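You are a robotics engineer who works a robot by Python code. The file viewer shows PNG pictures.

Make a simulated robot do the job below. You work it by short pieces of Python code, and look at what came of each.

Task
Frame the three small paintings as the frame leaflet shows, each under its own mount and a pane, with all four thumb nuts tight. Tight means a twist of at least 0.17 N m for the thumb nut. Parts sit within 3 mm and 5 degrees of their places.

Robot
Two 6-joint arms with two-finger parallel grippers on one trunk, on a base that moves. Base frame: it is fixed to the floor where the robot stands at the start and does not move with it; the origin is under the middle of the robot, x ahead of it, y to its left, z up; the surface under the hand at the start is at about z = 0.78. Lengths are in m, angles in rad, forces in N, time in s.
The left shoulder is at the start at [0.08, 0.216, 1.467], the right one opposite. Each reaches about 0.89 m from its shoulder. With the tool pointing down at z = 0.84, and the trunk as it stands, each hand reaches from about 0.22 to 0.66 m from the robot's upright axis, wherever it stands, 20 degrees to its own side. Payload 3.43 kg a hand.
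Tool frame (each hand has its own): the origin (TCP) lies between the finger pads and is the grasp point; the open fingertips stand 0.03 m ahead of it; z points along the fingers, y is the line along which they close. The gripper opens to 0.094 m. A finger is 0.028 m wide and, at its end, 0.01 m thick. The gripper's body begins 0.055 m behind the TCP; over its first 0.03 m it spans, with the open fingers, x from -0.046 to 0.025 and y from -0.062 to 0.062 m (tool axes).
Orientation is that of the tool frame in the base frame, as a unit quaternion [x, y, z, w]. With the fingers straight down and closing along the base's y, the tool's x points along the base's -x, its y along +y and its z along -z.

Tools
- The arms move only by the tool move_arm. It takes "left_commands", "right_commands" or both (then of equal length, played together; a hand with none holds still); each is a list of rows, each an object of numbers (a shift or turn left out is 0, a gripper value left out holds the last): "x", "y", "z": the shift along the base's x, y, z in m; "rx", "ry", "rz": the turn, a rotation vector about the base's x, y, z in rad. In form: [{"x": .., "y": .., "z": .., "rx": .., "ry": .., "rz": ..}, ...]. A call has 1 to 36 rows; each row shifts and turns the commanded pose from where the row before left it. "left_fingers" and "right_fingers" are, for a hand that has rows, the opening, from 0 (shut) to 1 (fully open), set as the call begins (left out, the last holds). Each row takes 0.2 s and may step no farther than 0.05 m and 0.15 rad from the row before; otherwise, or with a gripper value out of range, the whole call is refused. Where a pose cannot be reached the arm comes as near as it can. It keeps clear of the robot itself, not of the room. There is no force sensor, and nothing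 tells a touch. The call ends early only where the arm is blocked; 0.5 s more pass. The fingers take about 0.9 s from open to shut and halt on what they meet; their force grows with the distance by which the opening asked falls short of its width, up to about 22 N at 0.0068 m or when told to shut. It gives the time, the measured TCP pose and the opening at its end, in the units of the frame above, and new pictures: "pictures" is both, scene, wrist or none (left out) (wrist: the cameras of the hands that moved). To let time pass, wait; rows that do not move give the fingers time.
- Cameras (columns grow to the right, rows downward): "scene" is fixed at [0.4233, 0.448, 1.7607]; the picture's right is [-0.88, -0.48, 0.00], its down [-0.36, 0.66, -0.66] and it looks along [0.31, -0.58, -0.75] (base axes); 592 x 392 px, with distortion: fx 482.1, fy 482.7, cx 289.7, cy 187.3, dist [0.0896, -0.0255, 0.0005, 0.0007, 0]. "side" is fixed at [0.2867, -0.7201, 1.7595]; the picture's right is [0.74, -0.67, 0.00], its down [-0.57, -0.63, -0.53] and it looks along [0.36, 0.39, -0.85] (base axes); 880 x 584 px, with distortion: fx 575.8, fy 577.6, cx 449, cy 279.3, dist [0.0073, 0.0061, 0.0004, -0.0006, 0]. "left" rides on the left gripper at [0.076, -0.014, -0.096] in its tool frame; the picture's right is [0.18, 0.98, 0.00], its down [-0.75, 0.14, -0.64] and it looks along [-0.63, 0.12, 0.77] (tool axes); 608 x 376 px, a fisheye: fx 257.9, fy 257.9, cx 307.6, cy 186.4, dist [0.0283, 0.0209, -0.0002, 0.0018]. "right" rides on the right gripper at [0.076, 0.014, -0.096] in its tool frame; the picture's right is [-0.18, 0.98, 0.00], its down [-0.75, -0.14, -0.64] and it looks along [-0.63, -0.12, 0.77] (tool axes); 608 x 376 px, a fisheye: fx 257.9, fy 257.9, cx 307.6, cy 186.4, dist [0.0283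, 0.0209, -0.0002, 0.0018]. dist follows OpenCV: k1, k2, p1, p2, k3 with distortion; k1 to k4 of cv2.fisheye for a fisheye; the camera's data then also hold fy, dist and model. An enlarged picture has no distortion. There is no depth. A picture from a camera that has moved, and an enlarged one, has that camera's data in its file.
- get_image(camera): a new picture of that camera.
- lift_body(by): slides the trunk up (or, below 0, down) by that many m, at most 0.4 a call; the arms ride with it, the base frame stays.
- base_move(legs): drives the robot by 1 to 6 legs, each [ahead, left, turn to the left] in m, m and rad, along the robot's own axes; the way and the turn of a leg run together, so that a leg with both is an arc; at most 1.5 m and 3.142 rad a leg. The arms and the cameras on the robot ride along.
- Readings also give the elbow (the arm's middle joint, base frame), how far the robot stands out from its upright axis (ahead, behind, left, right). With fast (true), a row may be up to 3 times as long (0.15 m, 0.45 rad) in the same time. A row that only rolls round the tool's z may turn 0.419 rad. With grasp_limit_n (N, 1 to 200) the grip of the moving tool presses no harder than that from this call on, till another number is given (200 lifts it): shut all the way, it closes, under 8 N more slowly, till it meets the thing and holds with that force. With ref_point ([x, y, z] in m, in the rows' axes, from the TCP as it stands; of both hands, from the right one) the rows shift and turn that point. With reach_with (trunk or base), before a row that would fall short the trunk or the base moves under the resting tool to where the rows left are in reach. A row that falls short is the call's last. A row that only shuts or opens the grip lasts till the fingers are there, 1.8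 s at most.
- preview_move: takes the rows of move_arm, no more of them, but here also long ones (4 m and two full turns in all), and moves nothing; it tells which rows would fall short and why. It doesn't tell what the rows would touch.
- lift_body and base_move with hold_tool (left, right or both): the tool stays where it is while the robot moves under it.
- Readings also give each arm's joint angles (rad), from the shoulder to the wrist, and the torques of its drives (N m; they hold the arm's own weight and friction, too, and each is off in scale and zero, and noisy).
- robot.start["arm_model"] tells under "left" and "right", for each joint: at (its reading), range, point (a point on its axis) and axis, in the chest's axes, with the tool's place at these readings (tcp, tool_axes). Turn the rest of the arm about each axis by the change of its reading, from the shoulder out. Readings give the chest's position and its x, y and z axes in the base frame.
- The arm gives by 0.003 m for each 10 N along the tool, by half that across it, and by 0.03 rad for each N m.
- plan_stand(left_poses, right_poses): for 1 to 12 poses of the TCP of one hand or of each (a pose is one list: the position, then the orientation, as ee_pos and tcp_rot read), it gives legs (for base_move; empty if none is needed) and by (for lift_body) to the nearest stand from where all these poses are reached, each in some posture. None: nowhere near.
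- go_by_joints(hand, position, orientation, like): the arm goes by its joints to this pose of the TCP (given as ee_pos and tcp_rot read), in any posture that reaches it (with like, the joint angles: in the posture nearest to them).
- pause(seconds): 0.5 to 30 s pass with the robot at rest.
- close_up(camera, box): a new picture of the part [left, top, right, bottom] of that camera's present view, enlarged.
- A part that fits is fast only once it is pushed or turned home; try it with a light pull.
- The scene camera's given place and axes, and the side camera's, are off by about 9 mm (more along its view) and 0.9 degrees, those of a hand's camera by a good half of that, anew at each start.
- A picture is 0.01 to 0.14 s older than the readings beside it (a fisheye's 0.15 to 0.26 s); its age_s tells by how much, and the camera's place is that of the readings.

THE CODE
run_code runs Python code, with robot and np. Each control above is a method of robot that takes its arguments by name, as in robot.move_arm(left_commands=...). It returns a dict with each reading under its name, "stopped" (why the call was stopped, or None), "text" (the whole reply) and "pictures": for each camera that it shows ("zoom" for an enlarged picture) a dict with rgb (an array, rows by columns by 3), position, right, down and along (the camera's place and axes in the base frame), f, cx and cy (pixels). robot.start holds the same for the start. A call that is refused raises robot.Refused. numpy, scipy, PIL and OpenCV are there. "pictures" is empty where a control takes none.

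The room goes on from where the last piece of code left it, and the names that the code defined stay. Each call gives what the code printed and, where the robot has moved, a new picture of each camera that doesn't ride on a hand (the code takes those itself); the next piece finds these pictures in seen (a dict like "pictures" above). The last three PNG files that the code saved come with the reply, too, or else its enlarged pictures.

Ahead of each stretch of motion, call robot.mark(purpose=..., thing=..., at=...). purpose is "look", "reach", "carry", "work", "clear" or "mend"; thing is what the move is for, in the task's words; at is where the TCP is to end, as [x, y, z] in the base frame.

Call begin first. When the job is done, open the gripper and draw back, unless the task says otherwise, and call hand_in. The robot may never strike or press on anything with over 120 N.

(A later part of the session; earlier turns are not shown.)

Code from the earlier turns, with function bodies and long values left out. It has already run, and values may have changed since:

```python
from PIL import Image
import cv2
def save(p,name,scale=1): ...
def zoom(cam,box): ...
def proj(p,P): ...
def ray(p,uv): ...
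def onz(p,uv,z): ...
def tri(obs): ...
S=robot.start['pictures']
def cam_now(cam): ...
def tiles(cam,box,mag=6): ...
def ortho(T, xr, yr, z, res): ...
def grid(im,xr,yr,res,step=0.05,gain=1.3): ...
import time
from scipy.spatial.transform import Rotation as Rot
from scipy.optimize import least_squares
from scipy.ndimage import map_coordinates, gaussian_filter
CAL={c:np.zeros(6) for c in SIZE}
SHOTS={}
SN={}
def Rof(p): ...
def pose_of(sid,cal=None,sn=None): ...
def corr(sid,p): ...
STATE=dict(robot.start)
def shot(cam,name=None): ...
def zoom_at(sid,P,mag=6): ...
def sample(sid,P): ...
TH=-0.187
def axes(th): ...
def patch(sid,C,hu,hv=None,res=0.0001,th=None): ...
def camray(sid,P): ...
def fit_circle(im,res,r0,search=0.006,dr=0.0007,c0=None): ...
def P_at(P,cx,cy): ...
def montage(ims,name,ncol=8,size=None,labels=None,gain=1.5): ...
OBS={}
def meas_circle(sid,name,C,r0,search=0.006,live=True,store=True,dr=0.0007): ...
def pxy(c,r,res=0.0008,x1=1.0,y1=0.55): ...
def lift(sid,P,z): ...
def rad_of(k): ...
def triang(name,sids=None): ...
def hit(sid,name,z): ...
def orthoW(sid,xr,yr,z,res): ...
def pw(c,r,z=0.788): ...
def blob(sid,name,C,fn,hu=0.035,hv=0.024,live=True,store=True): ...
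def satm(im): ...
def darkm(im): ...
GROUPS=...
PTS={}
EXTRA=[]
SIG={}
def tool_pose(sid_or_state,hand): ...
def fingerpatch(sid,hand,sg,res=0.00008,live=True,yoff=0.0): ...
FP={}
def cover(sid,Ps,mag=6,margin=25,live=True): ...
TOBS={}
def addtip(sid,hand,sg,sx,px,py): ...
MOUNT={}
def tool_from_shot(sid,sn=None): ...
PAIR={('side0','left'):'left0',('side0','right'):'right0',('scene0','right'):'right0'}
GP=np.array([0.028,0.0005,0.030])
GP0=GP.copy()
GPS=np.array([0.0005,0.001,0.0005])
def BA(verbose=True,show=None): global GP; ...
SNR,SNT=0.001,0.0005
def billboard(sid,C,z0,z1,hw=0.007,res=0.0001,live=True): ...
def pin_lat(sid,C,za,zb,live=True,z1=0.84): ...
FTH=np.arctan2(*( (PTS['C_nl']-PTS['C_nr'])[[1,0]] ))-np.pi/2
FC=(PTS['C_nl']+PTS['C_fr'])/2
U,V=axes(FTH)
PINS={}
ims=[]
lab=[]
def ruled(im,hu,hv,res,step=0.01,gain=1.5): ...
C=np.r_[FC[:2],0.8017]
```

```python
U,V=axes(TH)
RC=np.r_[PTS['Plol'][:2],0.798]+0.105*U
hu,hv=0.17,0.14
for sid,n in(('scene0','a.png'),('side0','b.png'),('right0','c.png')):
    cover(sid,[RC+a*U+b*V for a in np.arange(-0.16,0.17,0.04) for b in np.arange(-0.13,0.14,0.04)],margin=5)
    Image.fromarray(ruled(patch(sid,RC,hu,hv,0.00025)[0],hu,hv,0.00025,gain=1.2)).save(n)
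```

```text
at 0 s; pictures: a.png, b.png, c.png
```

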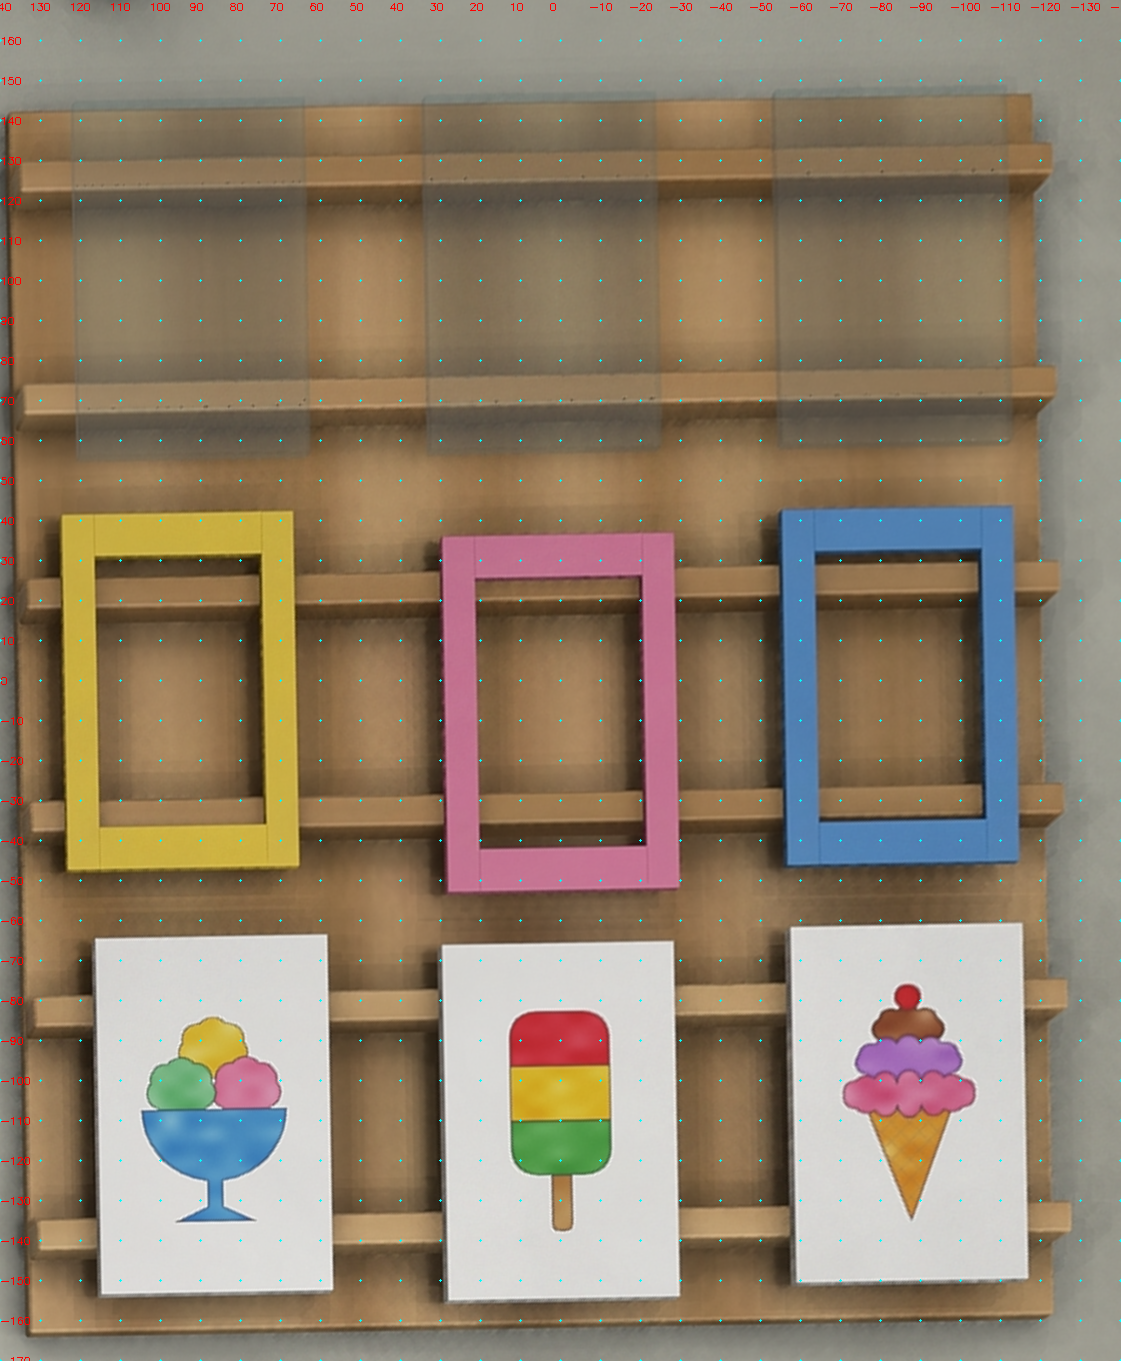

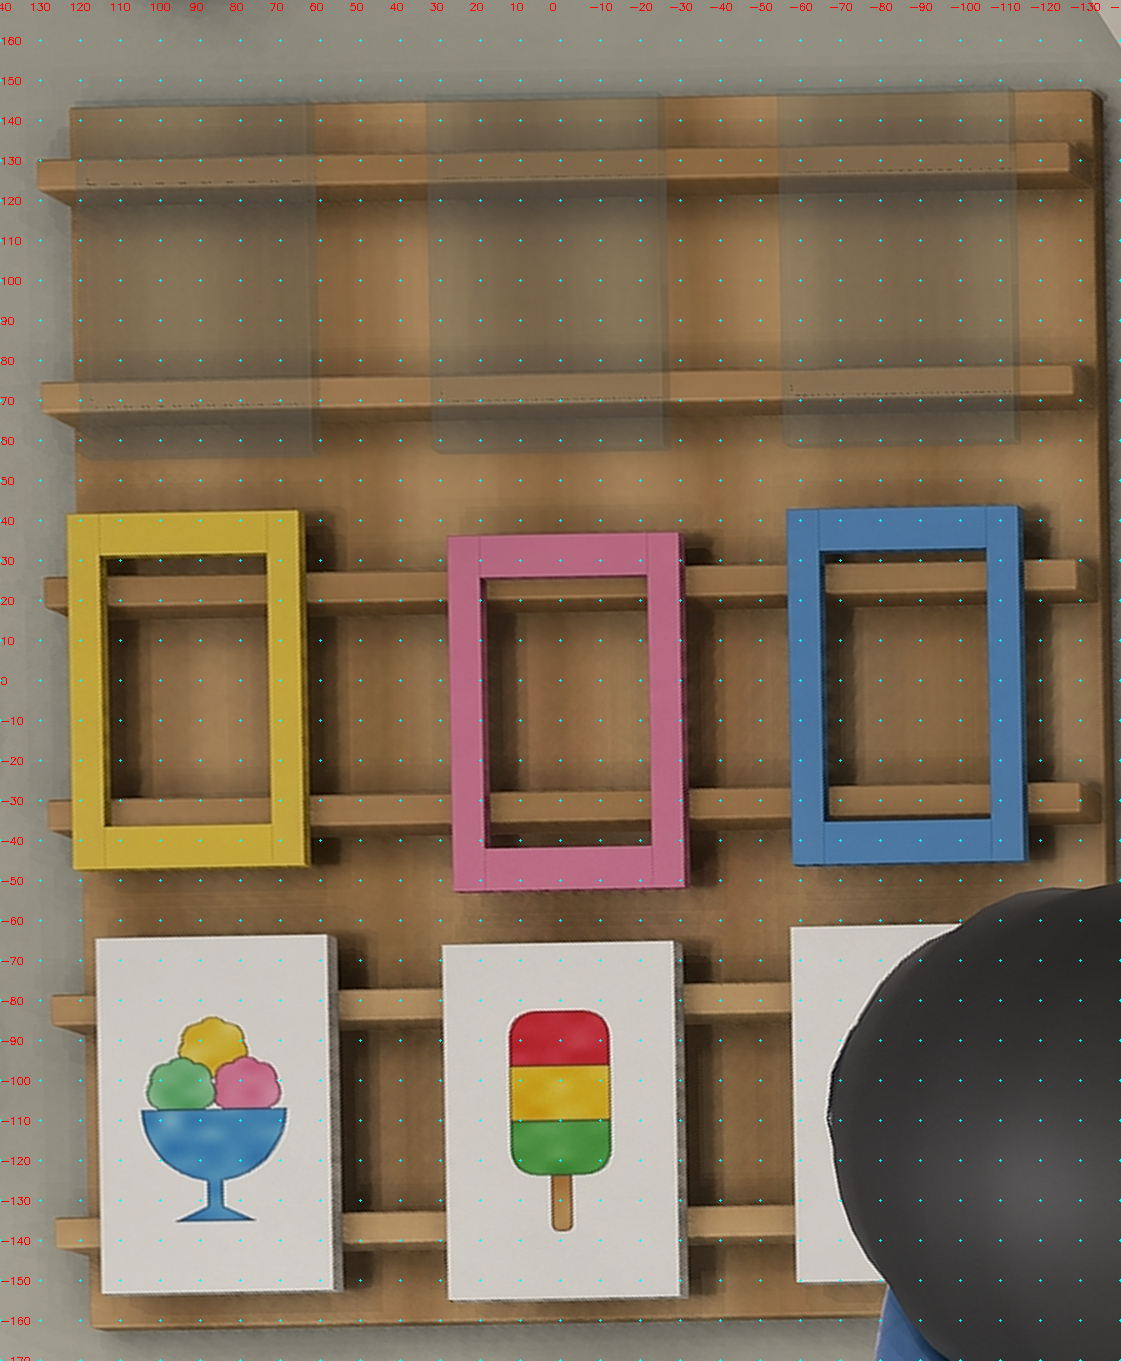

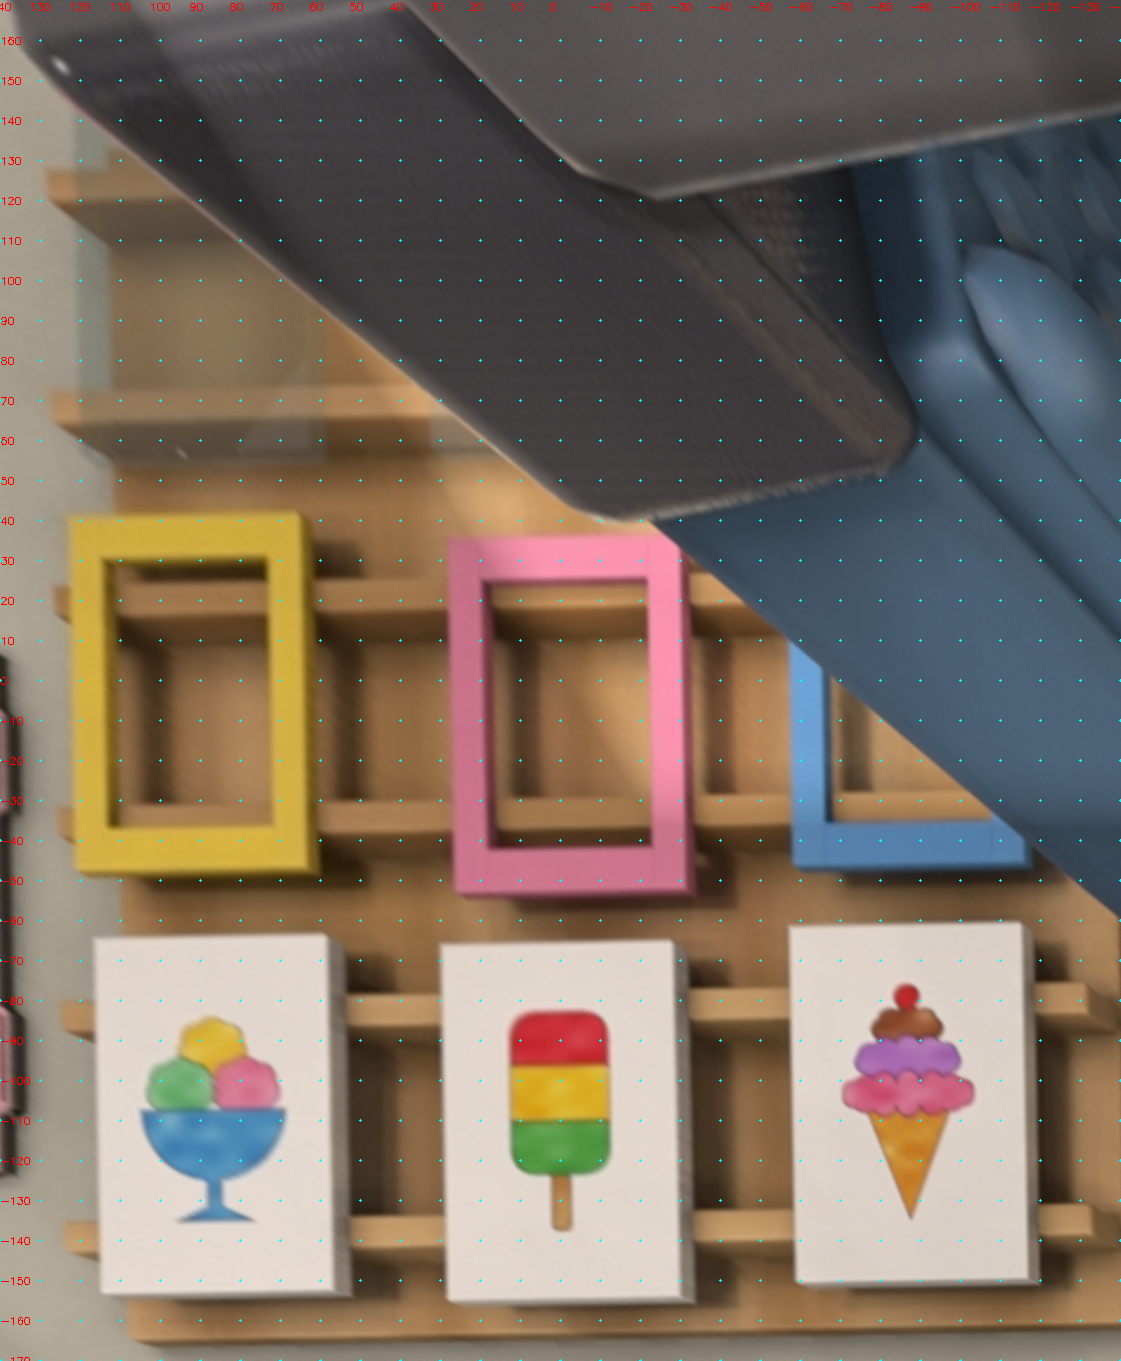

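```python
def edge_prof(sid,A,B,n,w=0.004,res=0.00005,live=False,m=40):
    t=np.linspace(0,1,m); a=np.arange(-w,w+1e-9,res)
    P=(A+t[:,None]*(B-A))[:,None,:]+a[None,:,None]*n
    if live: cover(sid,[A,B,(A+B)/2],margin=20)
    return a,sample(sid,P)
def edge_find(sid,A,B,n,w=0.0015,live=False,fn=None,sig=2.0):
    a,im=edge_prof(sid,A,B,n,w+0.0004,live=live)
    if fn is not None: im=fn(im)
    pr=np.median(im,0) if im.ndim==3 else np.median(im,0)[:,None]
    g=np.sqrt((np.gradient(gaussian_filter(pr,(sig,0)),axis=0)**2).sum(-1)); g[np.abs(a)>w]=0
    i=g.argmax(); lo=hi=i
    while lo>0 and g[lo-1]>0.6*g[i]: lo-=1
    while hi<len(g)-1 and g[hi+1]>0.6*g[i]: hi+=1
    ww=g[lo:hi+1]-0.6*g[i]; off=(a[lo:hi+1]*ww).sum()/ww.sum()
    return off,g[i]
def show_edges(items,name):
    ims=[];lab=[]
    for sid,C,th,hu,hv,l in items:
        U,V=axes(th)
        for nm,n,t,h,ht in(('far',U,V,hu,hv),('near',-U,V,hu,hv),('left',V,U,hv,hu),('right',-V,U,hv,hu)):
            a,im=edge_prof(sid,C+n*h-t*ht*0.8,C+n*h+t*ht*0.8,n,0.008,m=60); im=im.copy()
            for k in range(0,321,20): im[-5:,k]=(255,0,0)
            im[-12:,160]=(0,255,0); ims.append(im); lab.append(l+' '+sid[:2]+' '+nm)
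    montage(ims,name,4,None,lab,gain=1.2)
U,V=axes(TH); RTH=TH+0.0165
def rc(a,b,z): p=RC+a*1e-3*U+b*1e-3*V; p[2]=z; return p
SH={'sun':rc(-108.4,86.5,0.798),'lol':rc(-110,-0.3,0.798),'con':rc(-105.4,-87.3,0.798),'yel':rc(-2,94.3,0.7967),'pin':rc(-7.7,-1,0.7967),'blu':rc(-1,-86,0.7967),
    'g0':rc(101,91.5,0.7975),'g1':rc(102.3,3.5,0.7975),'g2':rc(103.6,-84.4,0.7975)}
show_edges([(s,SH[k],RTH,0.0445,0.029,k) for k in('lol','pin','g0','g2') for s in('scene0','side0','right0')]+[(s,np.r_[FC[:2],0.8017],FTH,0.045,0.03,'pock') for s in('scene0','right0')],'a.png')
```

```text
at 0 s; pictures: a.png
```

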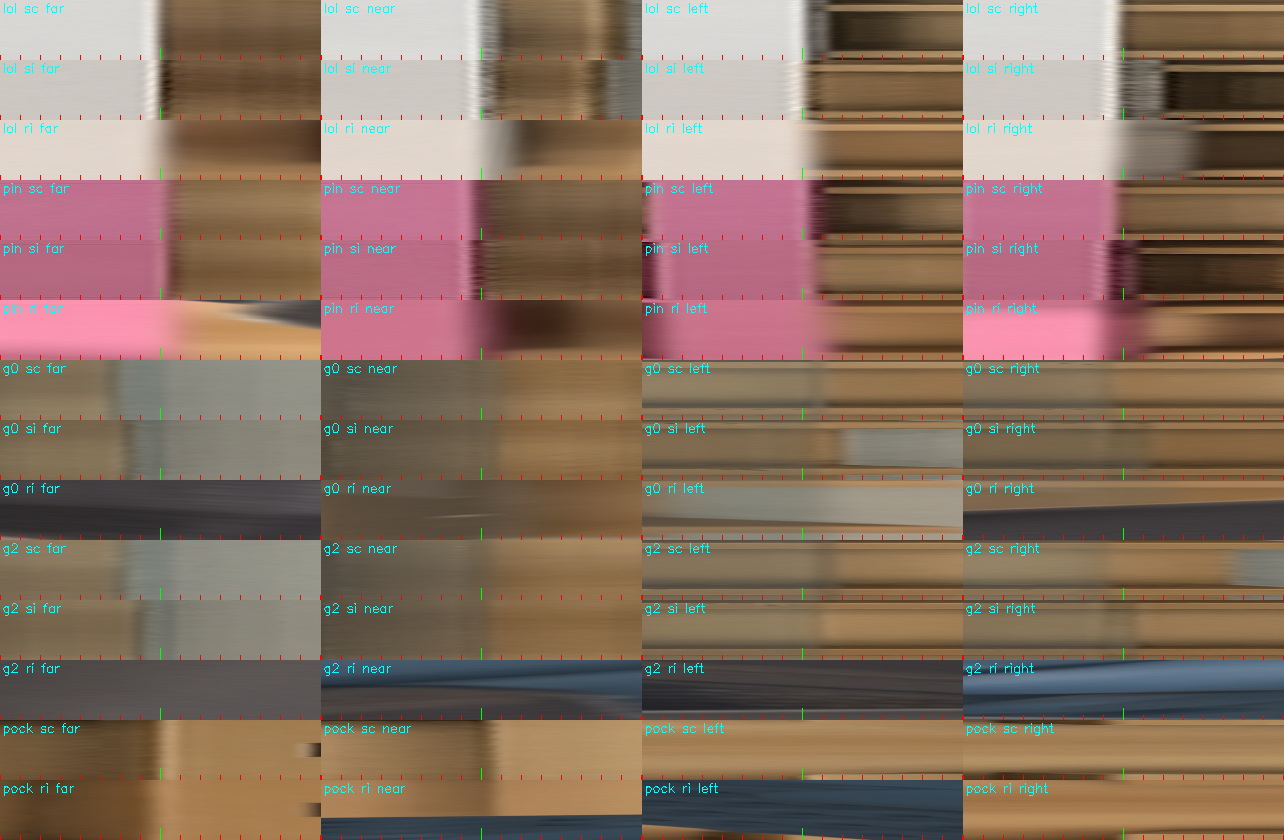

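```python
def fit_rect(C,th,hu,hv,edges,w=0.0012,live=False,fn=None,nseg=3,frac=0.8,fix=False):
    # edges: list of (sid,side,dz)
    C=np.array(C,float)
    for it in range(2):
        U,V=axes(th); A=[];B=[]
        for sid,side,dz in edges:
            n,t,h,ht={'far':(U,V,hu,hv),'near':(-U,V,hu,hv),'left':(V,U,hv,hu),'right':(-V,U,hv,hu)}[side]
            ts=np.linspace(-frac,frac,nseg+1)*ht
            for a,b in zip(ts[:-1],ts[1:]):
                M=C+n*h+np.array([0,0,dz]); off,g=edge_find(sid,M+a*t,M+b*t,n,w if it==0 else w*0.6,live=live,fn=fn)
                rel=n*h+t*(a+b)/2; A.append([n[0],n[1],n@np.cross([0,0,1],rel),side in('far','near'),side in('left','right')]);B.append(off)
        A=np.array(A,float);B=np.array(B)
        s=least_squares(lambda x:np.r_[A@x-B,x[3:]*(10 if fix else 0.05)],np.zeros(5),loss='soft_l1',f_scale=0.0001); x=s.x
        C[:2]+=x[:2]; th+=x[2]; hu+=x[3]; hv+=x[4]
    return C,th,hu,hv,np.sqrt(np.mean(s.fun**2))
SHT={}
def blue(im): return (im[...,2]/(im[...,0]+1))[...,None]*200
for k in SH:
    C=SH[k].copy(); C[2]=0.798 if k in('sun','lol','con') else 0.797
    if k[0]=='g': ed=[('scene0','far',0),('side0','far',0),('scene0','right',0),('side0','left',0),('scene0','near',-0.002),('side0','near',-0.002)]
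    elif k=='con': ed=[('scene0','far',0),('scene0','right',0),('side0','left',0),('scene0','near',0)]
    else: ed=[('scene0','far',0),('side0','far',0),('scene0','right',0),('side0','left',0),('scene0','near',0),('side0','near',0)]
    r=fit_rect(C,RTH,0.0445,0.029,ed,fn=blue if k[0]=='g' else None); print(k,r[0],'%.4f %.2f %.2f rms %.2f'%(r[1],r[2]*2e3,r[3]*2e3,r[4]*1e3)); SH[k]=r[0]; SHT[k]=r[1]
def uv(P): return np.array([axes(TH)[0]@np.r_[P[:2],0],axes(TH)[1]@np.r_[P[:2],0]])
for k in SH: print(k,uv(SH[k]))
for k in PTS: print(k,uv(PTS[k]))
print(uv(FC))
def qdown(yaw): return (Rot.from_euler('z',yaw)*Rot.from_quat([0,1,0,0])).as_quat()
def pose(P,z,yaw): return [float(P[0]),float(P[1]),z]+[float(v) for v in qdown(yaw)]
Uf,Vf=axes(FTH)
S3=(PTS['S3l']+PTS['S3r'])/2; S4=PTS['S4l']+np.array([-0.01,-0.055,0])
lp=[pose(SH['sun'],0.825,TH),pose(SH['g2'],0.825,TH),pose(FC-0.084*Vf,0.825,TH),pose(FC-0.084*Vf,0.88,TH),pose(S3,0.812,TH-np.pi/2),pose(S4,0.812,TH-np.pi/2)]
rp=[pose(PTS['S2f'],0.812,TH),pose(PTS['LB1'],0.812,TH+np.pi/2),pose(PTS['N2'],0.812,TH),pose(FC+0.126*Vf-0.056*Uf,0.87,TH)]
print(robot.plan_stand(left_poses=lp,right_poses=rp)['text'])
print(robot.plan_stand(left_poses=lp[:4],right_poses=rp)['text'])
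```

```text
sun [0.7173 0.0851 0.798 ] -0.1697 88.89 57.92 rms 0.02
lol [0.6996 0.0003 0.798 ] -0.1697 88.84 57.93 rms 0.01
con [ 0.6878 -0.0862  0.798 ] -0.1698 88.94 58.02 rms 0.01
yel [0.8234 0.0733 0.797 ] -0.1693 88.79 57.74 rms 0.02
pin [ 0.8003 -0.0193  0.797 ] -0.1699 88.79 57.80 rms 0.03
blu [ 0.7911 -0.1039  0.797 ] -0.1691 88.76 57.91 rms 0.03
g0 [0.9236 0.0517 0.797 ] -0.1710 87.15 58.23 rms 0.17
g1 [ 0.9089 -0.0348  0.797 ] -0.1646 87.02 58.20 rms 0.19
g2 [ 0.894  -0.1215  0.797 ] -0.1674 87.11 58.28 rms 0.20
sun [0.6889 0.217 ]
lol [0.6873 0.1303]
con [0.6918 0.0432]
yel [0.7954 0.2251]
pin [0.7899 0.1299]
blu [0.7966 0.0449]
g0 [0.8979 0.2225]
g1 [0.8995 0.1348]
g2 [0.901  0.0468]
C_fr [ 0.7691 -0.3372]
C_nl [ 0.6163 -0.0441]
C_nr [ 0.6213 -0.3397]
LA0 [ 0.8119 -0.1025]
LA1 [ 0.8109 -0.1863]
LA2 [ 0.8099 -0.2702]
LA3 [ 0.8089 -0.3541]
LB0 [ 0.8616 -0.08  ]
LB1 [ 0.8659 -0.1637]
LB2 [ 0.8703 -0.2475]
LB3 [ 0.8746 -0.3313]
N1 [ 0.745  -0.3877]
N2 [ 0.6384 -0.3833]
N3 [ 0.6518 -0.4306]
N4 [0.9926 0.2385]
Pcon [0.6951 0.0434]
Plol [0.6924 0.1305]
Psun [0.6894 0.217 ]
S1f [ 0.8148 -0.4864]
S1n [ 0.7062 -0.4597]
S2f [ 0.8535 -0.5678]
S2n [ 0.7416 -0.5697]
S3l [1.0677 0.3457]
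S3r [1.0697 0.234 ]
S4l [1.0484 0.1356]
Tri [ 0.7492 -0.1898]
[ 0.6927 -0.1906]
legs: None
by: None
legs: [[0.3, -0.15, 0.0], [0.0, 0.0, -0.262]]
by: -0.1
at 0 s; pictures: scene, side
```

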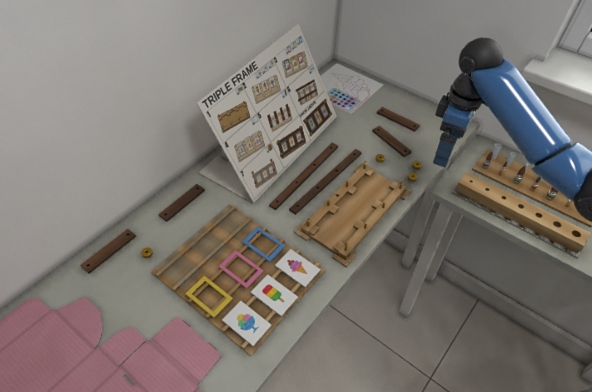

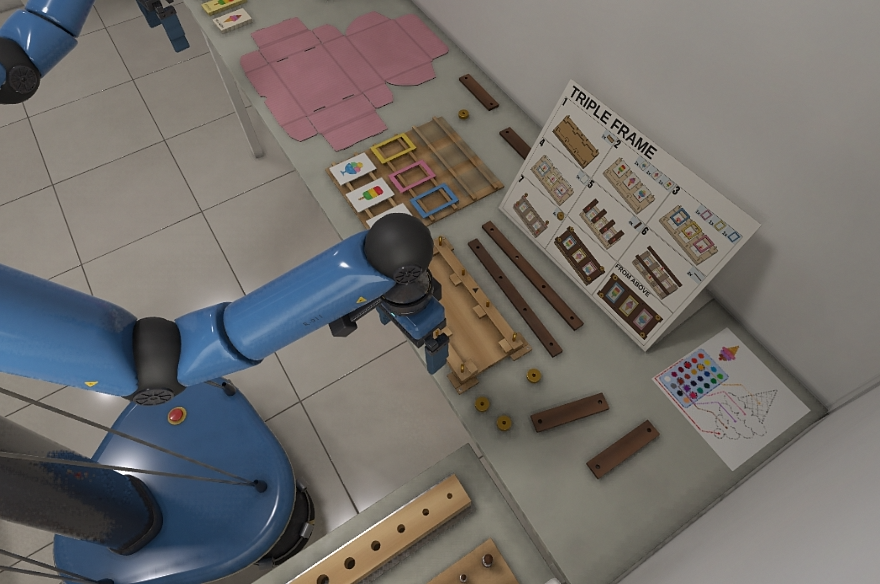

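```python
def uvz(P): return np.r_[uv(P),P[2]]
def W(u,v,z=0.): U,V=axes(TH); return u*U+v*V+np.array([0,0,z])
sc=corr('scene0',S['scene']); si=corr('side0',S['side'])
for n,a,b in(('leaf TL',(198,103),(571,79)),('leaf TR',(299,25),(761,224)),('leaf BR',(336,116),(646,351)),('leaf BL',(253,202),(499,208)),('side tbl corner',(425,194),(476,446)),('tbl back corner',(336,59),(825,412))):
    X,res=tri([(sc,a),(si,b)]); print(n,uvz(X),np.round(res,4))
for n,a in(('leg main',(407,266)),('leg side',(406,315)),('leg3',(429,279))): print(n,uvz(onz(sc,a,0.0)))
print('leg left',uvz(onz(si,(258,157),0.)))
print('edge',uvz(onz(sc,(262,385),0.782)),uvz(onz(sc,(400,222),0.782)))
def ik(hand,P,yaw,st):
    u0,v0,hd,zs=st; sg=1 if hand=='left' else -1
    d=uv(P)-[u0,v0]; c,s=np.cos(hd),np.sin(hd); d=np.array([c*d[0]+s*d[1],-s*d[0]+c*d[1]])-[0.0796,sg*0.2156]
    r=np.hypot(*d); q1=np.arctan2(d[1],d[0]); dz=zs-(P[2]+0.205); L=np.hypot(r,dz)
    if L>0.683: return None,L
    a=np.arctan2(r,dz)-np.arccos((0.3643**2+L*L-0.3197**2)/(2*0.3643*L)); b=np.arctan2(r-0.3643*np.sin(a),dz-0.3643*np.cos(a))
    q2=a-0.1024; q24=b+0.116
    return np.array([sg*q1,q2,q24-q2,-q24,sg*(yaw-hd-q1),0.3643*np.sin(a),zs-0.3643*np.cos(a)]),L
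def at(P,z): return np.array([P[0],P[1],z])
tests=[('left','sun',at(SH['sun'],0.825)),('left','sunH',at(SH['sun'],0.87)),('left','con',at(SH['con'],0.87)),('left','g2',at(SH['g2'],0.825)),('left','pR',at(FC-0.084*Vf,0.823)),('left','pL',at(FC+0.084*Vf,0.875)),
 ('left','S3',at(S3,0.812)),('left','S4',at(S4,0.812)),('left','N4',at(PTS['N4'],0.812)),('right','S2',W(0.797,-0.569,0.812)),('right','park',W(0.75,-0.56,0.90)),('right','LB',W(0.868,-0.205,0.812)),('right','N2',at(PTS['N2'],0.812)),('right','n0',at(PINS['n0'],0.875)),('right','n3',at(PINS['n3'],0.875)),('right','LN',at(FC-0.056*Uf,0.875))]
for st in[(0.42,-0.02,0.0,1.35),(0.40,-0.02,-0.15,1.34)]:
    print(st)
    for h,n,P in tests: q,L=ik(h,P,0,st); print('  ',h,n,None if q is None else np.round(q,2),round(L,3))
```

```text
leaf TL [ 1.0537 -0.0255  1.0456] [0.0011 0.0011]
leaf TR [ 1.093  -0.4395  1.0445] [0.0026 0.0026]
leaf BR [ 0.948  -0.4551  0.7871] [0. 0.]
leaf BL [ 0.9083 -0.0389  0.7863] [0.0011 0.0011]
side tbl corner [ 0.6031 -0.4212  0.7129] [0.0013 0.0013]
tbl back corner [ 1.1306 -0.7003  0.7845] [0.0012 0.0012]
leg main [ 0.6439 -0.6566  0.    ]
leg side [ 0.5325 -0.4605  0.    ]
leg3 [ 0.5435 -0.6616  0.    ]
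leg left [ 0.6116  1.2048 -0.    ]
edge [0.5822 0.2862 0.782 ] [ 0.5849 -0.236   0.782 ]
(0.42, -0.02, 0.0, 1.35)
   left sun [ 0.11 -0.46  2.22 -1.75 -0.11 -0.13  1.01] 0.372
   left sunH [ 0.11 -0.44  2.35 -1.9  -0.11 -0.12  1.01] 0.335
   left con [-0.67 -0.28  2.23 -1.95  0.67 -0.06  0.99] 0.369
   left g2 [-0.35  0.2   1.57 -1.77  0.35  0.11  1.  ] 0.534
   left pR [-1.18  0.44  1.21 -1.65  1.18  0.19  1.04] 0.602
   left pL [-1.01  0.04  1.94 -1.97  1.01  0.05  0.99] 0.448
   left S3 [ 0.16  0.73  0.68 -1.41 -0.16  0.27  1.1 ] 0.666
   left S4 [-0.21  0.65  0.83 -1.48  0.21  0.25  1.08] 0.653
   left N4 [ 0.09  0.4   1.24 -1.64 -0.09  0.18  1.03] 0.597
   right S2 [ 0.84  0.25  1.46 -1.71 -0.84  0.13  1.01] 0.557
   right park [ 0.91  0.2   1.82 -2.02 -0.91  0.11  1.  ] 0.477
   right LB [-0.08  0.04  1.73 -1.77  0.08  0.05  0.99] 0.498
   right N2 [ 0.82 -0.43  2.15 -1.72 -0.82 -0.12  1.  ] 0.39
   right n0 [-0.9  -0.36  2.31 -1.95  0.9  -0.09  1.  ] 0.346
   right n3 [ 0.53 -0.53  2.41 -1.88 -0.53 -0.15  1.02] 0.315
   right LN [-0.31 -0.59  2.44 -1.85  0.31 -0.17  1.03] 0.306
(0.4, -0.02, -0.15, 1.34)
   left sun [ 0.35 -0.49  2.26 -1.77 -0.2  -0.14  1.  ] 0.359
   left sunH [ 0.35 -0.46  2.39 -1.93 -0.2  -0.13  1.  ] 0.321
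   left con [-0.5  -0.32  2.3  -1.97  0.65 -0.08  0.98] 0.349
   left g2 [-0.18  0.16  1.65 -1.82  0.33  0.1   0.99] 0.516
   left pR [-1.04  0.39  1.33 -1.72  1.19  0.17  1.02] 0.582
   left pL [-0.86 -0.    2.01 -2.01  1.01  0.04  0.98] 0.428
   left S3 [ 0.34  0.67  0.82 -1.49 -0.19  0.25  1.08] 0.654
   left S4 [-0.04  0.58  0.98 -1.56  0.19  0.23  1.06] 0.636
   left N4 [ 0.27  0.37  1.32 -1.69 -0.12  0.17  1.02] 0.583
   right S2 [ 0.6   0.35  1.36 -1.7  -0.75  0.16  1.01] 0.576
   right park [ 0.65  0.28  1.74 -2.02 -0.8   0.13  1.  ] 0.497
   right LB [-0.24  0.19  1.58 -1.77  0.09  0.1   0.99] 0.533
   right N2 [ 0.47 -0.33  2.12 -1.79 -0.62 -0.08  0.98] 0.4
   right n0 [-0.91 -0.22  2.23 -2.01  0.76 -0.04  0.98] 0.368
   right n3 [ 0.21 -0.38  2.36 -1.97 -0.36 -0.1   0.99] 0.332
   right LN [-0.42 -0.41  2.37 -1.96  0.27 -0.11  0.99] 0.327
at 0 s; pictures: none, as the robot has not moved
```

```python
def yaw_of(q):
    R=Rot.from_quat(q).as_matrix(); return np.arctan2(-R[0,1],R[1,1])
def rel_preview(hand,seq,st):
    u0,v0,hd,zs=st; p=np.array(STATE[hand+'_ee_pos']); y=0.0; rows=[]
    for P,yaw in seq:
        d=uv(P)-[u0,v0]; c,s=np.cos(hd),np.sin(hd); q=np.array([c*d[0]+s*d[1],-s*d[0]+c*d[1],P[2]+1.467-zs])
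        rows.append(dict(x=float(q[0]-p[0]),y=float(q[1]-p[1]),z=float(q[2]-p[2]),rz=float(yaw-hd-y))); p=q;y=yaw-hd
    return robot.preview_move(**{hand+'_commands':rows})['text']
st=(0.40,-0.02,-0.15,1.345)
print(rel_preview('left',[(at(SH['lol'],0.86),0),(at(SH['lol'],0.825),0),(at(SH['lol'],0.868),0),(at(FC+0.084*Vf,0.868),0),(at(FC+0.084*Vf,0.823),0),(at(FC,0.868),0),(at(FC,0.823),0),(at(SH['sun'],0.86),0),(at(SH['sun'],0.825),0),(at(SH['g2'],0.825),0)],st))
print(rel_preview('left',[(at(S3,0.86),-1.57),(at(S3,0.812),-1.57),(at(S4,0.812),-1.57),(at(FC+0.042*Vf,0.86),0),(at(FC-0.084*Vf,0.86),0),(at(FC-0.084*Vf,0.823),0)],st))
print(rel_preview('right',[(W(0.6,-0.57,0.875),0),(W(0.797,-0.569,0.812),0),(at(FC-0.126*Vf,0.87),0),(W(0.868,-0.205,0.812),1.57),(at(FC-0.056*Uf,0.87),1.57),(at(PTS['N2'],0.812),0),(at(PINS['n0'],0.865),0),(at(PINS['n3'],0.865),0)],st))
print(rel_preview('right',[(at(PINS['n3'],0.845),0),(at(PINS['n3'],0.845),2.4),(at(PINS['n3'],0.845),0),(at(PINS['n3'],0.845),-3.0)],st))
print(rel_preview('right',[(at(PINS['f3'],0.845),0),(at(PINS['f3'],0.845),2.4),(at(PINS['f3'],0.845),0),(at(PINS['f3'],0.845),-3.0)],st))
```

```text
left hand would fall short: row 1, 8, 9 (row 1: joint 5 at its end (1 is at the shoulder); short by 0.364 m and 0.157 rad; another posture of the arm reaches the last pose; with reach_with the robot looks for a place from which the rows are in reach)
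left hand would fall short: row 5, 6 (row 5: the arm would meet the robot's body; short by 0.059 m and 0.0 rad; no clear posture reaches the last pose from here; it does with the base -0.1 m ahead and 0.0 to the left; it does with the tool turned by [-0.262, -0.035, 0.0] rad about the base axes; with reach_with the robot looks for a place from which the rows are in reach)
every row is in reach
right hand would fall short: row 1 (row 1: joint 5 at its end (1 is at the shoulder); short by 0.22 m and 0.122 rad; another posture of the arm reaches the last pose; with reach_with the robot looks for a place from which the rows are in reach)
every row is in reach
at 0 s; pictures: scene, side
```

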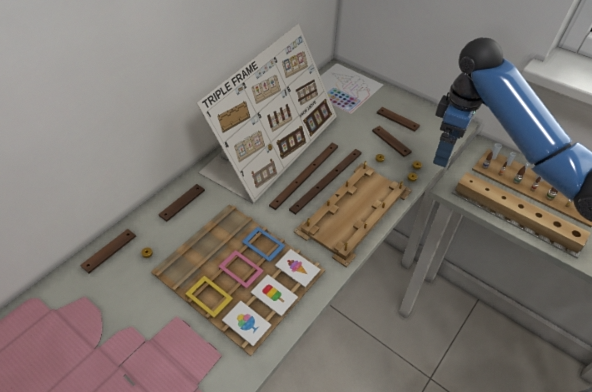

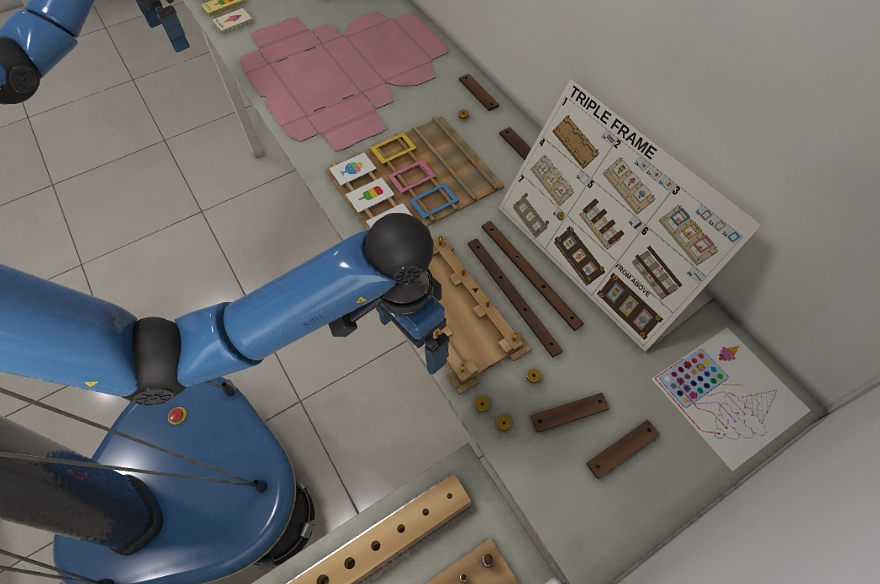

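```python
def prev_rel(hand,q,yaw=0.0):
    p=np.array(STATE[hand+'_ee_pos']); sg=1 if hand=='left' else -1
    via=[np.array([p[0],p[1],0.95]),np.array([0.48,sg*0.2,0.95]),np.array([0.48,sg*0.2,q[2]]) if q[2]<0.95 else np.array([0.48,sg*0.2,0.951]),np.array([q[0],q[1],min(q[2],0.95)]),np.array(q)]
    rows=[]
    for i,w in enumerate(via):
        rows.append(dict(x=float(w[0]-p[0]),y=float(w[1]-p[1]),z=float(w[2]-p[2]),rz=float(yaw) if i==1 else 0.0)); p=w
    return robot.preview_move(**{hand+'_commands':rows})['text']
def code(t):
    if 'every row' in t: return ' . '
    if 'body' in t: return ' B '
    import re
    m=re.search(r'joint (\d)',t)
    return ' j'+m.group(1) if m else ' ? '
t0=time.time()
ys=[0.35,0.28,0.2,0.1,0,-0.05,-0.1,-0.15,-0.2,-0.25]
for z in(0.99,0.945):
    print('z',z,ys)
    for x in(0.55,0.45,0.4,0.35,0.3,0.25):
        print(x,''.join(code(prev_rel('left',[x,y,z],0.17)) for y in ys))
print(time.time()-t0)
```

```text
z 0.99 [0.35, 0.28, 0.2, 0.1, 0, -0.05, -0.1, -0.15, -0.2, -0.25]
0.55  .  .  .  .  .  .  .  .  ?  ? 
0.45  .  .  .  .  .  .  .  .  .  . 
0.4  .  .  .  .  .  .  .  .  .  ? 
0.35  .  .  .  .  .  .  .  .  B  B 
0.3  .  .  .  .  .  .  .  B  B  B 
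0.25  B  B  .  .  .  .  B  B  B  B 
z 0.945 [0.35, 0.28, 0.2, 0.1, 0, -0.05, -0.1, -0.15, -0.2, -0.25]
0.55  .  .  .  .  .  .  .  .  ?  ? 
0.45  .  .  .  .  .  .  .  .  .  . 
0.4  .  .  .  .  .  .  .  .  .  . 
0.35  .  .  .  .  .  .  .  .  .  B 
0.3  .  .  .  .  .  .  .  B  B  B 
0.25  B  B  .  .  .  .  B  B  B  B 
11.173571825027466
at 0 s; pictures: scene, side
```

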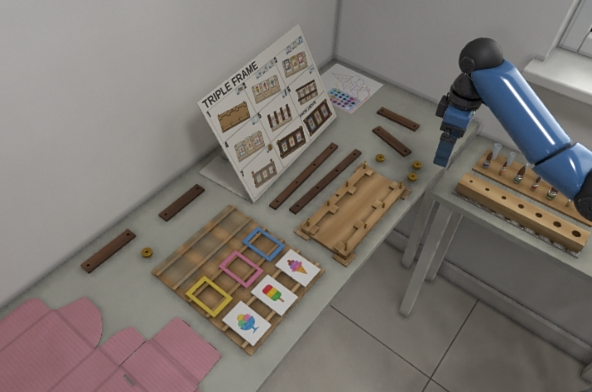

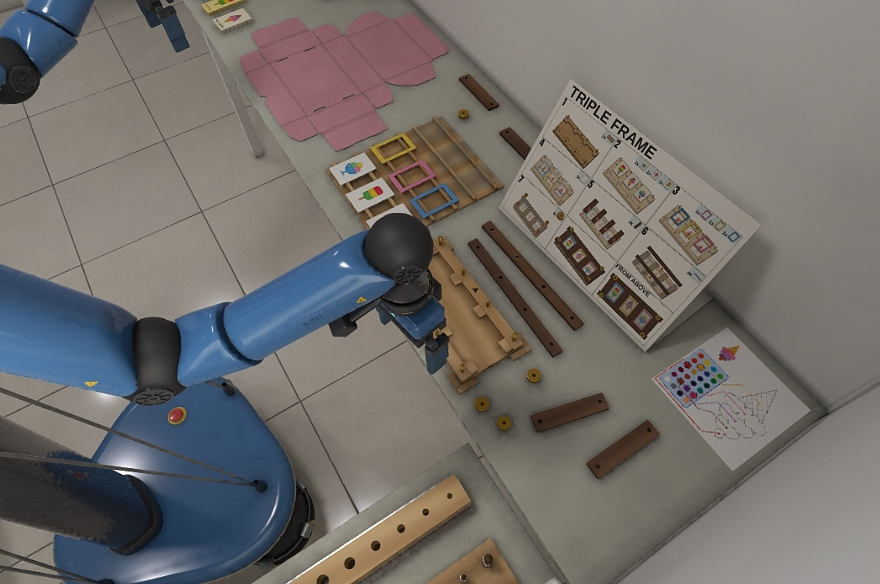

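```python
st=(0.35,-0.04,-0.15,1.355)
def rel_of(P,st):
    u0,v0,hd,zs=st; d=uv(P)-[u0,v0]; c,s=np.cos(hd),np.sin(hd); return [c*d[0]+s*d[1],-s*d[0]+c*d[1],P[2]+1.467-zs]
ok=[code(prev_rel('left',rel_of(at(P,z),st),0.167)) for P in(SH['sun'],SH['g0'],SH['g2'],FC-0.084*Vf,FC+0.084*Vf) for z in(0.822,0.872)]
print(ok)
LOG=[]
def upd(r):
    global STATE
    STATE={k:v for k,v in r.items() if k not in('pictures',)}; LOG.append(STATE)
    if r['stopped']: print('STOPPED',r['stopped'])
    return r
if all(o==' . ' for o in ok):
    robot.mark(purpose='reach',thing='the paintings (drive up to the table)',at=[float(v) for v in W(0.961,0.282,0.951)])
    r=upd(robot.base_move(legs=[[0.351,-0.0467,-0.337]])); print(r['text'])
    if not r['stopped']:
        shot('left','left1'); shot('right','right1')
        for sid in('left1','right1'): cover(sid,[PTS[k] for k in PTS if np.linalg.norm(PTS[k][:2]-SHOTS[sid]['o'][:2])<0.42],margin=40)
        save(SHOTS['left1']['pic'],'a.png',2); save(SHOTS['right1']['pic'],'b.png',2)
```

```text
[' . ', ' . ', ' . ', ' . ', ' . ', ' . ', ' . ', ' . ', ' . ', ' . ']
t: 4.0
left_ee_pos: [0.9958, 0.0977, 1.0641]
left_tcp_rot: [0.169, 0.986, 0.0, 0.0]
left_opening: 0.094
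left_joint angles: [0.389, 0.513, 0.0, 1.492, 0.0, -2.005, -0.389]
left_joint torques: [-0.53, 16.42, 0.56, 7.65, 0.08, -0.17, 0.0]
left_elbow: [0.695, 0.0809, 1.1695]
right_ee_pos: [0.6581, -0.6535, 1.0302]
right_tcp_rot: [0.169, 0.986, 0.0, 0.0]
right_opening: 0.0939
right_joint angles: [0.445, 0.319, 0.0, 1.686, 0.0, -2.005, -0.445]
right_joint torques: [0.98, 15.01, -1.12, 7.1, -0.16, -0.05, 0.05]
right_elbow: [0.447, -0.4387, 1.1329]
trunk travel left (down, up): [-0.798, 0.042]
robot x, y, heading: [0.3341, -0.1068, -0.341]
stands out: [0.606, 0.356, 0.474, 0.472]
chest position: [0.3351, -0.1035, 1.4656]
chest axes: [[0.9427, -0.3338, 0.0007], [0.3338, 0.9427, -0.0007], [-0.0004, 0.0009, 1.0]]
at 4 s; pictures: scene, side, a.png, b.png
```

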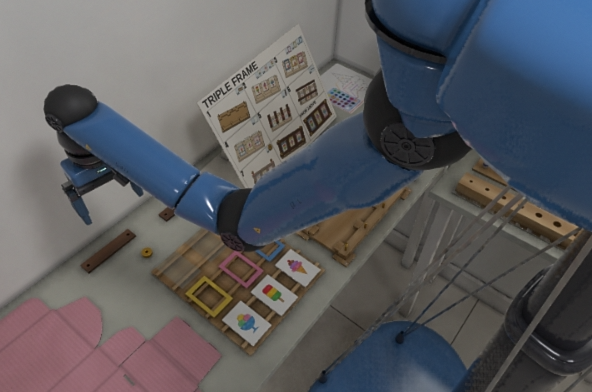

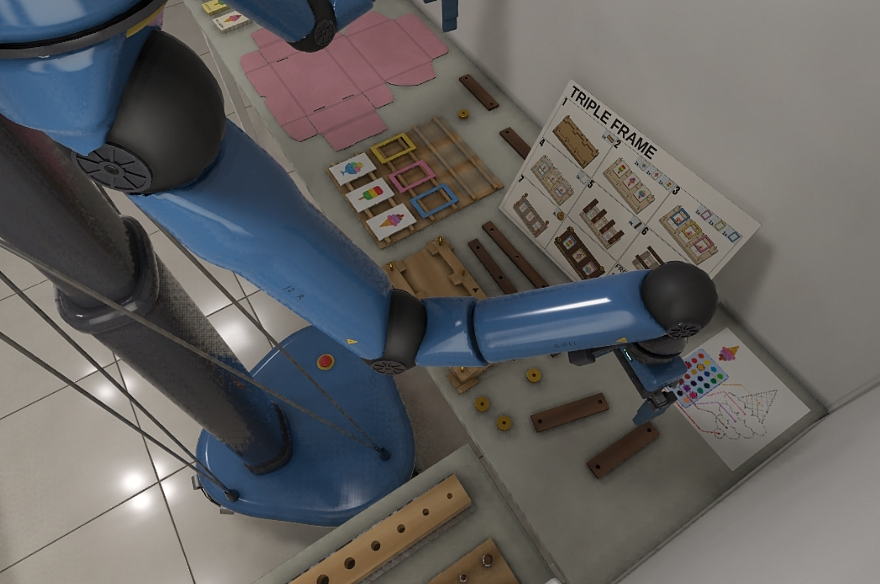

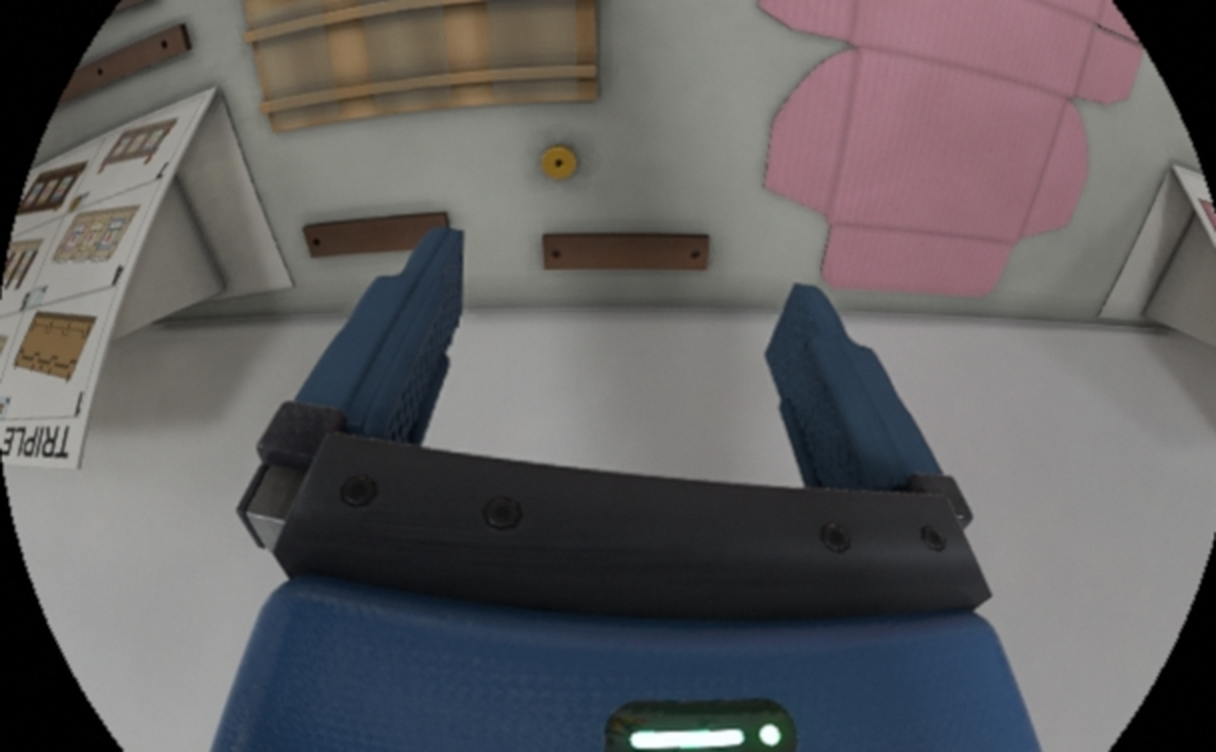

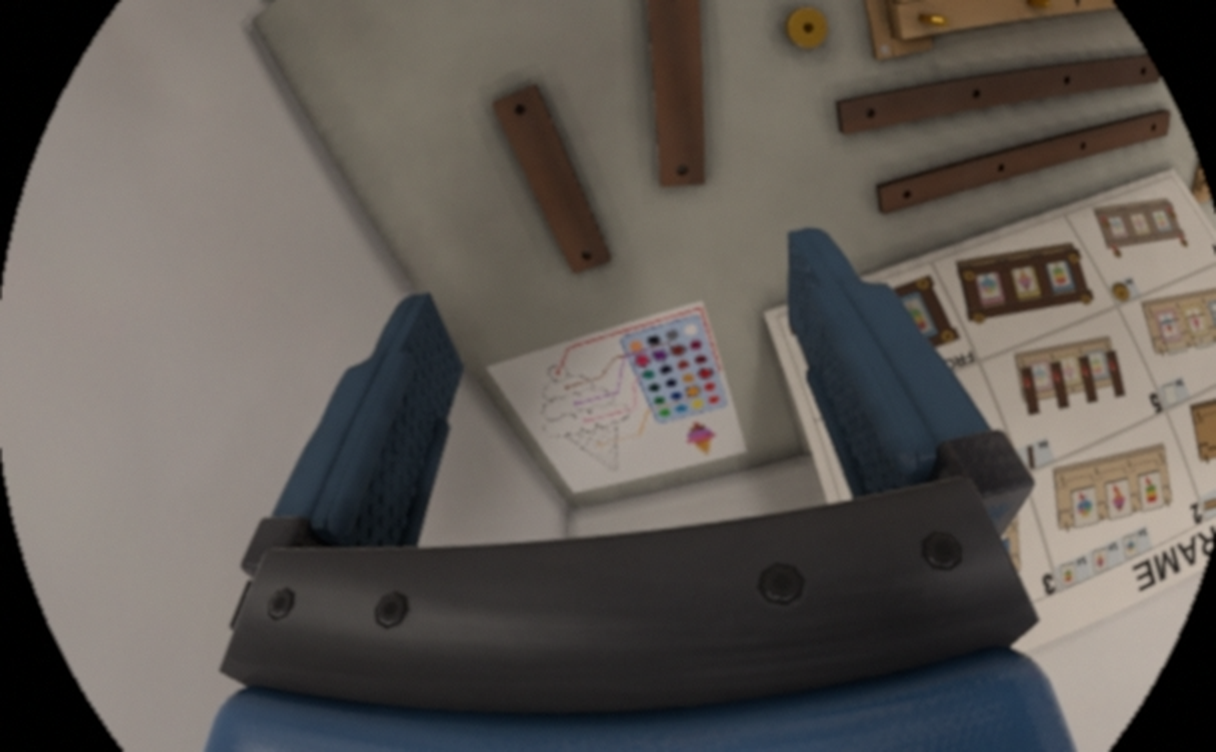

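```python
for h in('left','right'):
    for sid in(h+'0',h+'1'):
        R,t=tool_from_shot(sid,{}); print(sid,t-SHOTS[sid]['tcp'],Rot.from_matrix(R@tool_pose(sid,h)[0].T).as_rotvec())
PTS['S4r']=hit('scene0','S4r',0.7888); PTS['C_fl']=hit('scene0','C_fl',0.7876)
def meas_many(sid,ks,search=0.003,name=None):
    ims=[];lab=[]
    for k in ks:
        if k[0]=='P': X,v=blob(sid,k,PTS[k],satm); r=0
        elif k=='Tri': X,v=blob(sid,k,PTS[k],darkm,0.009,0.009); r=0
        else: X,r,e,v=meas_circle(sid,k,PTS[k],rad_of(k),search)
        ims.append(v); d=X-PTS[k]; lab.append('%s %.1f %.1f,%.1f'%(k,r*1e3,d[0]*1e3,d[1]*1e3))
    if name: montage(ims,name,10,(150,150),lab)
    return ims,lab
shot('side','side1')
a,b=meas_many('left1',['N4','S3l','S3r','S4r','LB0','LB1']); c,d=meas_many('right1',['S1f','S2f','S2n','N1','C_fr','LA3','LA2','LA1','LB3','LB2','LB1']); e,f=meas_many('side1',['Pcon','LA0','N2'])
montage(a+c+e,'a.png',10,(150,150),b+d+f)
BA(show=['Tri','C_nl','C_fr','Plol','N4','S4r','LA0','LA3','S1f'])
```

```text
left0 [-0.0005  0.0001  0.0005] [ 0.0002 -0.0002  0.0021]
left1 [ 0.0006  0.0009 -0.    ] [0.0015 0.0003 0.0003]
right0 [0.0004 0.0008 0.0004] [-0.0001 -0.0007  0.    ]
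right1 [ 0.0002  0.0007 -0.0002] [-0.0004  0.0002 -0.0026]
cost 48.6 rms mm 0.072 GP [0.0273 0.0007 0.0298] [0.0001 0.0001 0.0005]
worst [(('right0', 'right', 1, 1), 0.24), (('left0', 'Psun'), 0.2), (('left0', 'left', 1, -1), 0.17), (('side0', 'right', 1, 1), 0.15), (('side0', 'C_fr'), 0.14), (('right0', 'right', -1, 1), 0.14)]
side [-0.0018 -0.0088  0.0019 -0.0007  0.0001  0.011 ] [0.0005 0.0008 0.0005 0.0009 0.0007 0.0009]
scene [-0.0002 -0.0003 -0.0169  0.0022  0.0004 -0.0019] [0.0006 0.0006 0.0005 0.0007 0.0009 0.0009]
left [ 0.0038 -0.0023  0.0097 -0.0026  0.0011 -0.0011] [0.0014 0.0012 0.0008 0.0002 0.0004 0.0006]
right [-0.0095  0.0077  0.0041 -0.0009 -0.0046  0.0099] [0.0011 0.0009 0.0007 0.0001 0.0004 0.0005]
left0 [ 0.0006 -0.0001  0.0006 -0.0001  0.0007  0.0001]
left1 [-0.0004  0.0005 -0.0013 -0.0008 -0.0007 -0.    ]
right0 [-0.0008 -0.0002 -0.0011  0.0001  0.0005  0.0003]
right1 [ 0.0012 -0.0004  0.0004  0.0008 -0.0005 -0.0003]
C_fr [ 0.6932 -0.4738  0.7877] [0.0004 0.0004 0.0007]
C_nl [ 0.5975 -0.1574  0.7877] [0.0004 0.0004 0.0007]
LA0 [ 0.7788 -0.2512  0.7892] [0.0004 0.0004 0.0007]
LA3 [ 0.7291 -0.4978  0.7892] [0.0004 0.0004 0.0007]
N4 [1.0199 0.0504 0.7942] [0.0006 0.0005 0.0007]
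Plol [0.7047 0.     0.7981] [0.0004 0.0004 0.0007]
S1f [ 0.7102 -0.6289  0.789 ] [0.0005 0.0005 0.0007]
S4r [ 1.0377 -0.1716  0.789 ] [0.0006 0.0004 0.0007]
Tri [ 0.701  -0.3253  0.8019] [0.0004 0.0004 0.0007]
at 4 s; pictures: a.png
```

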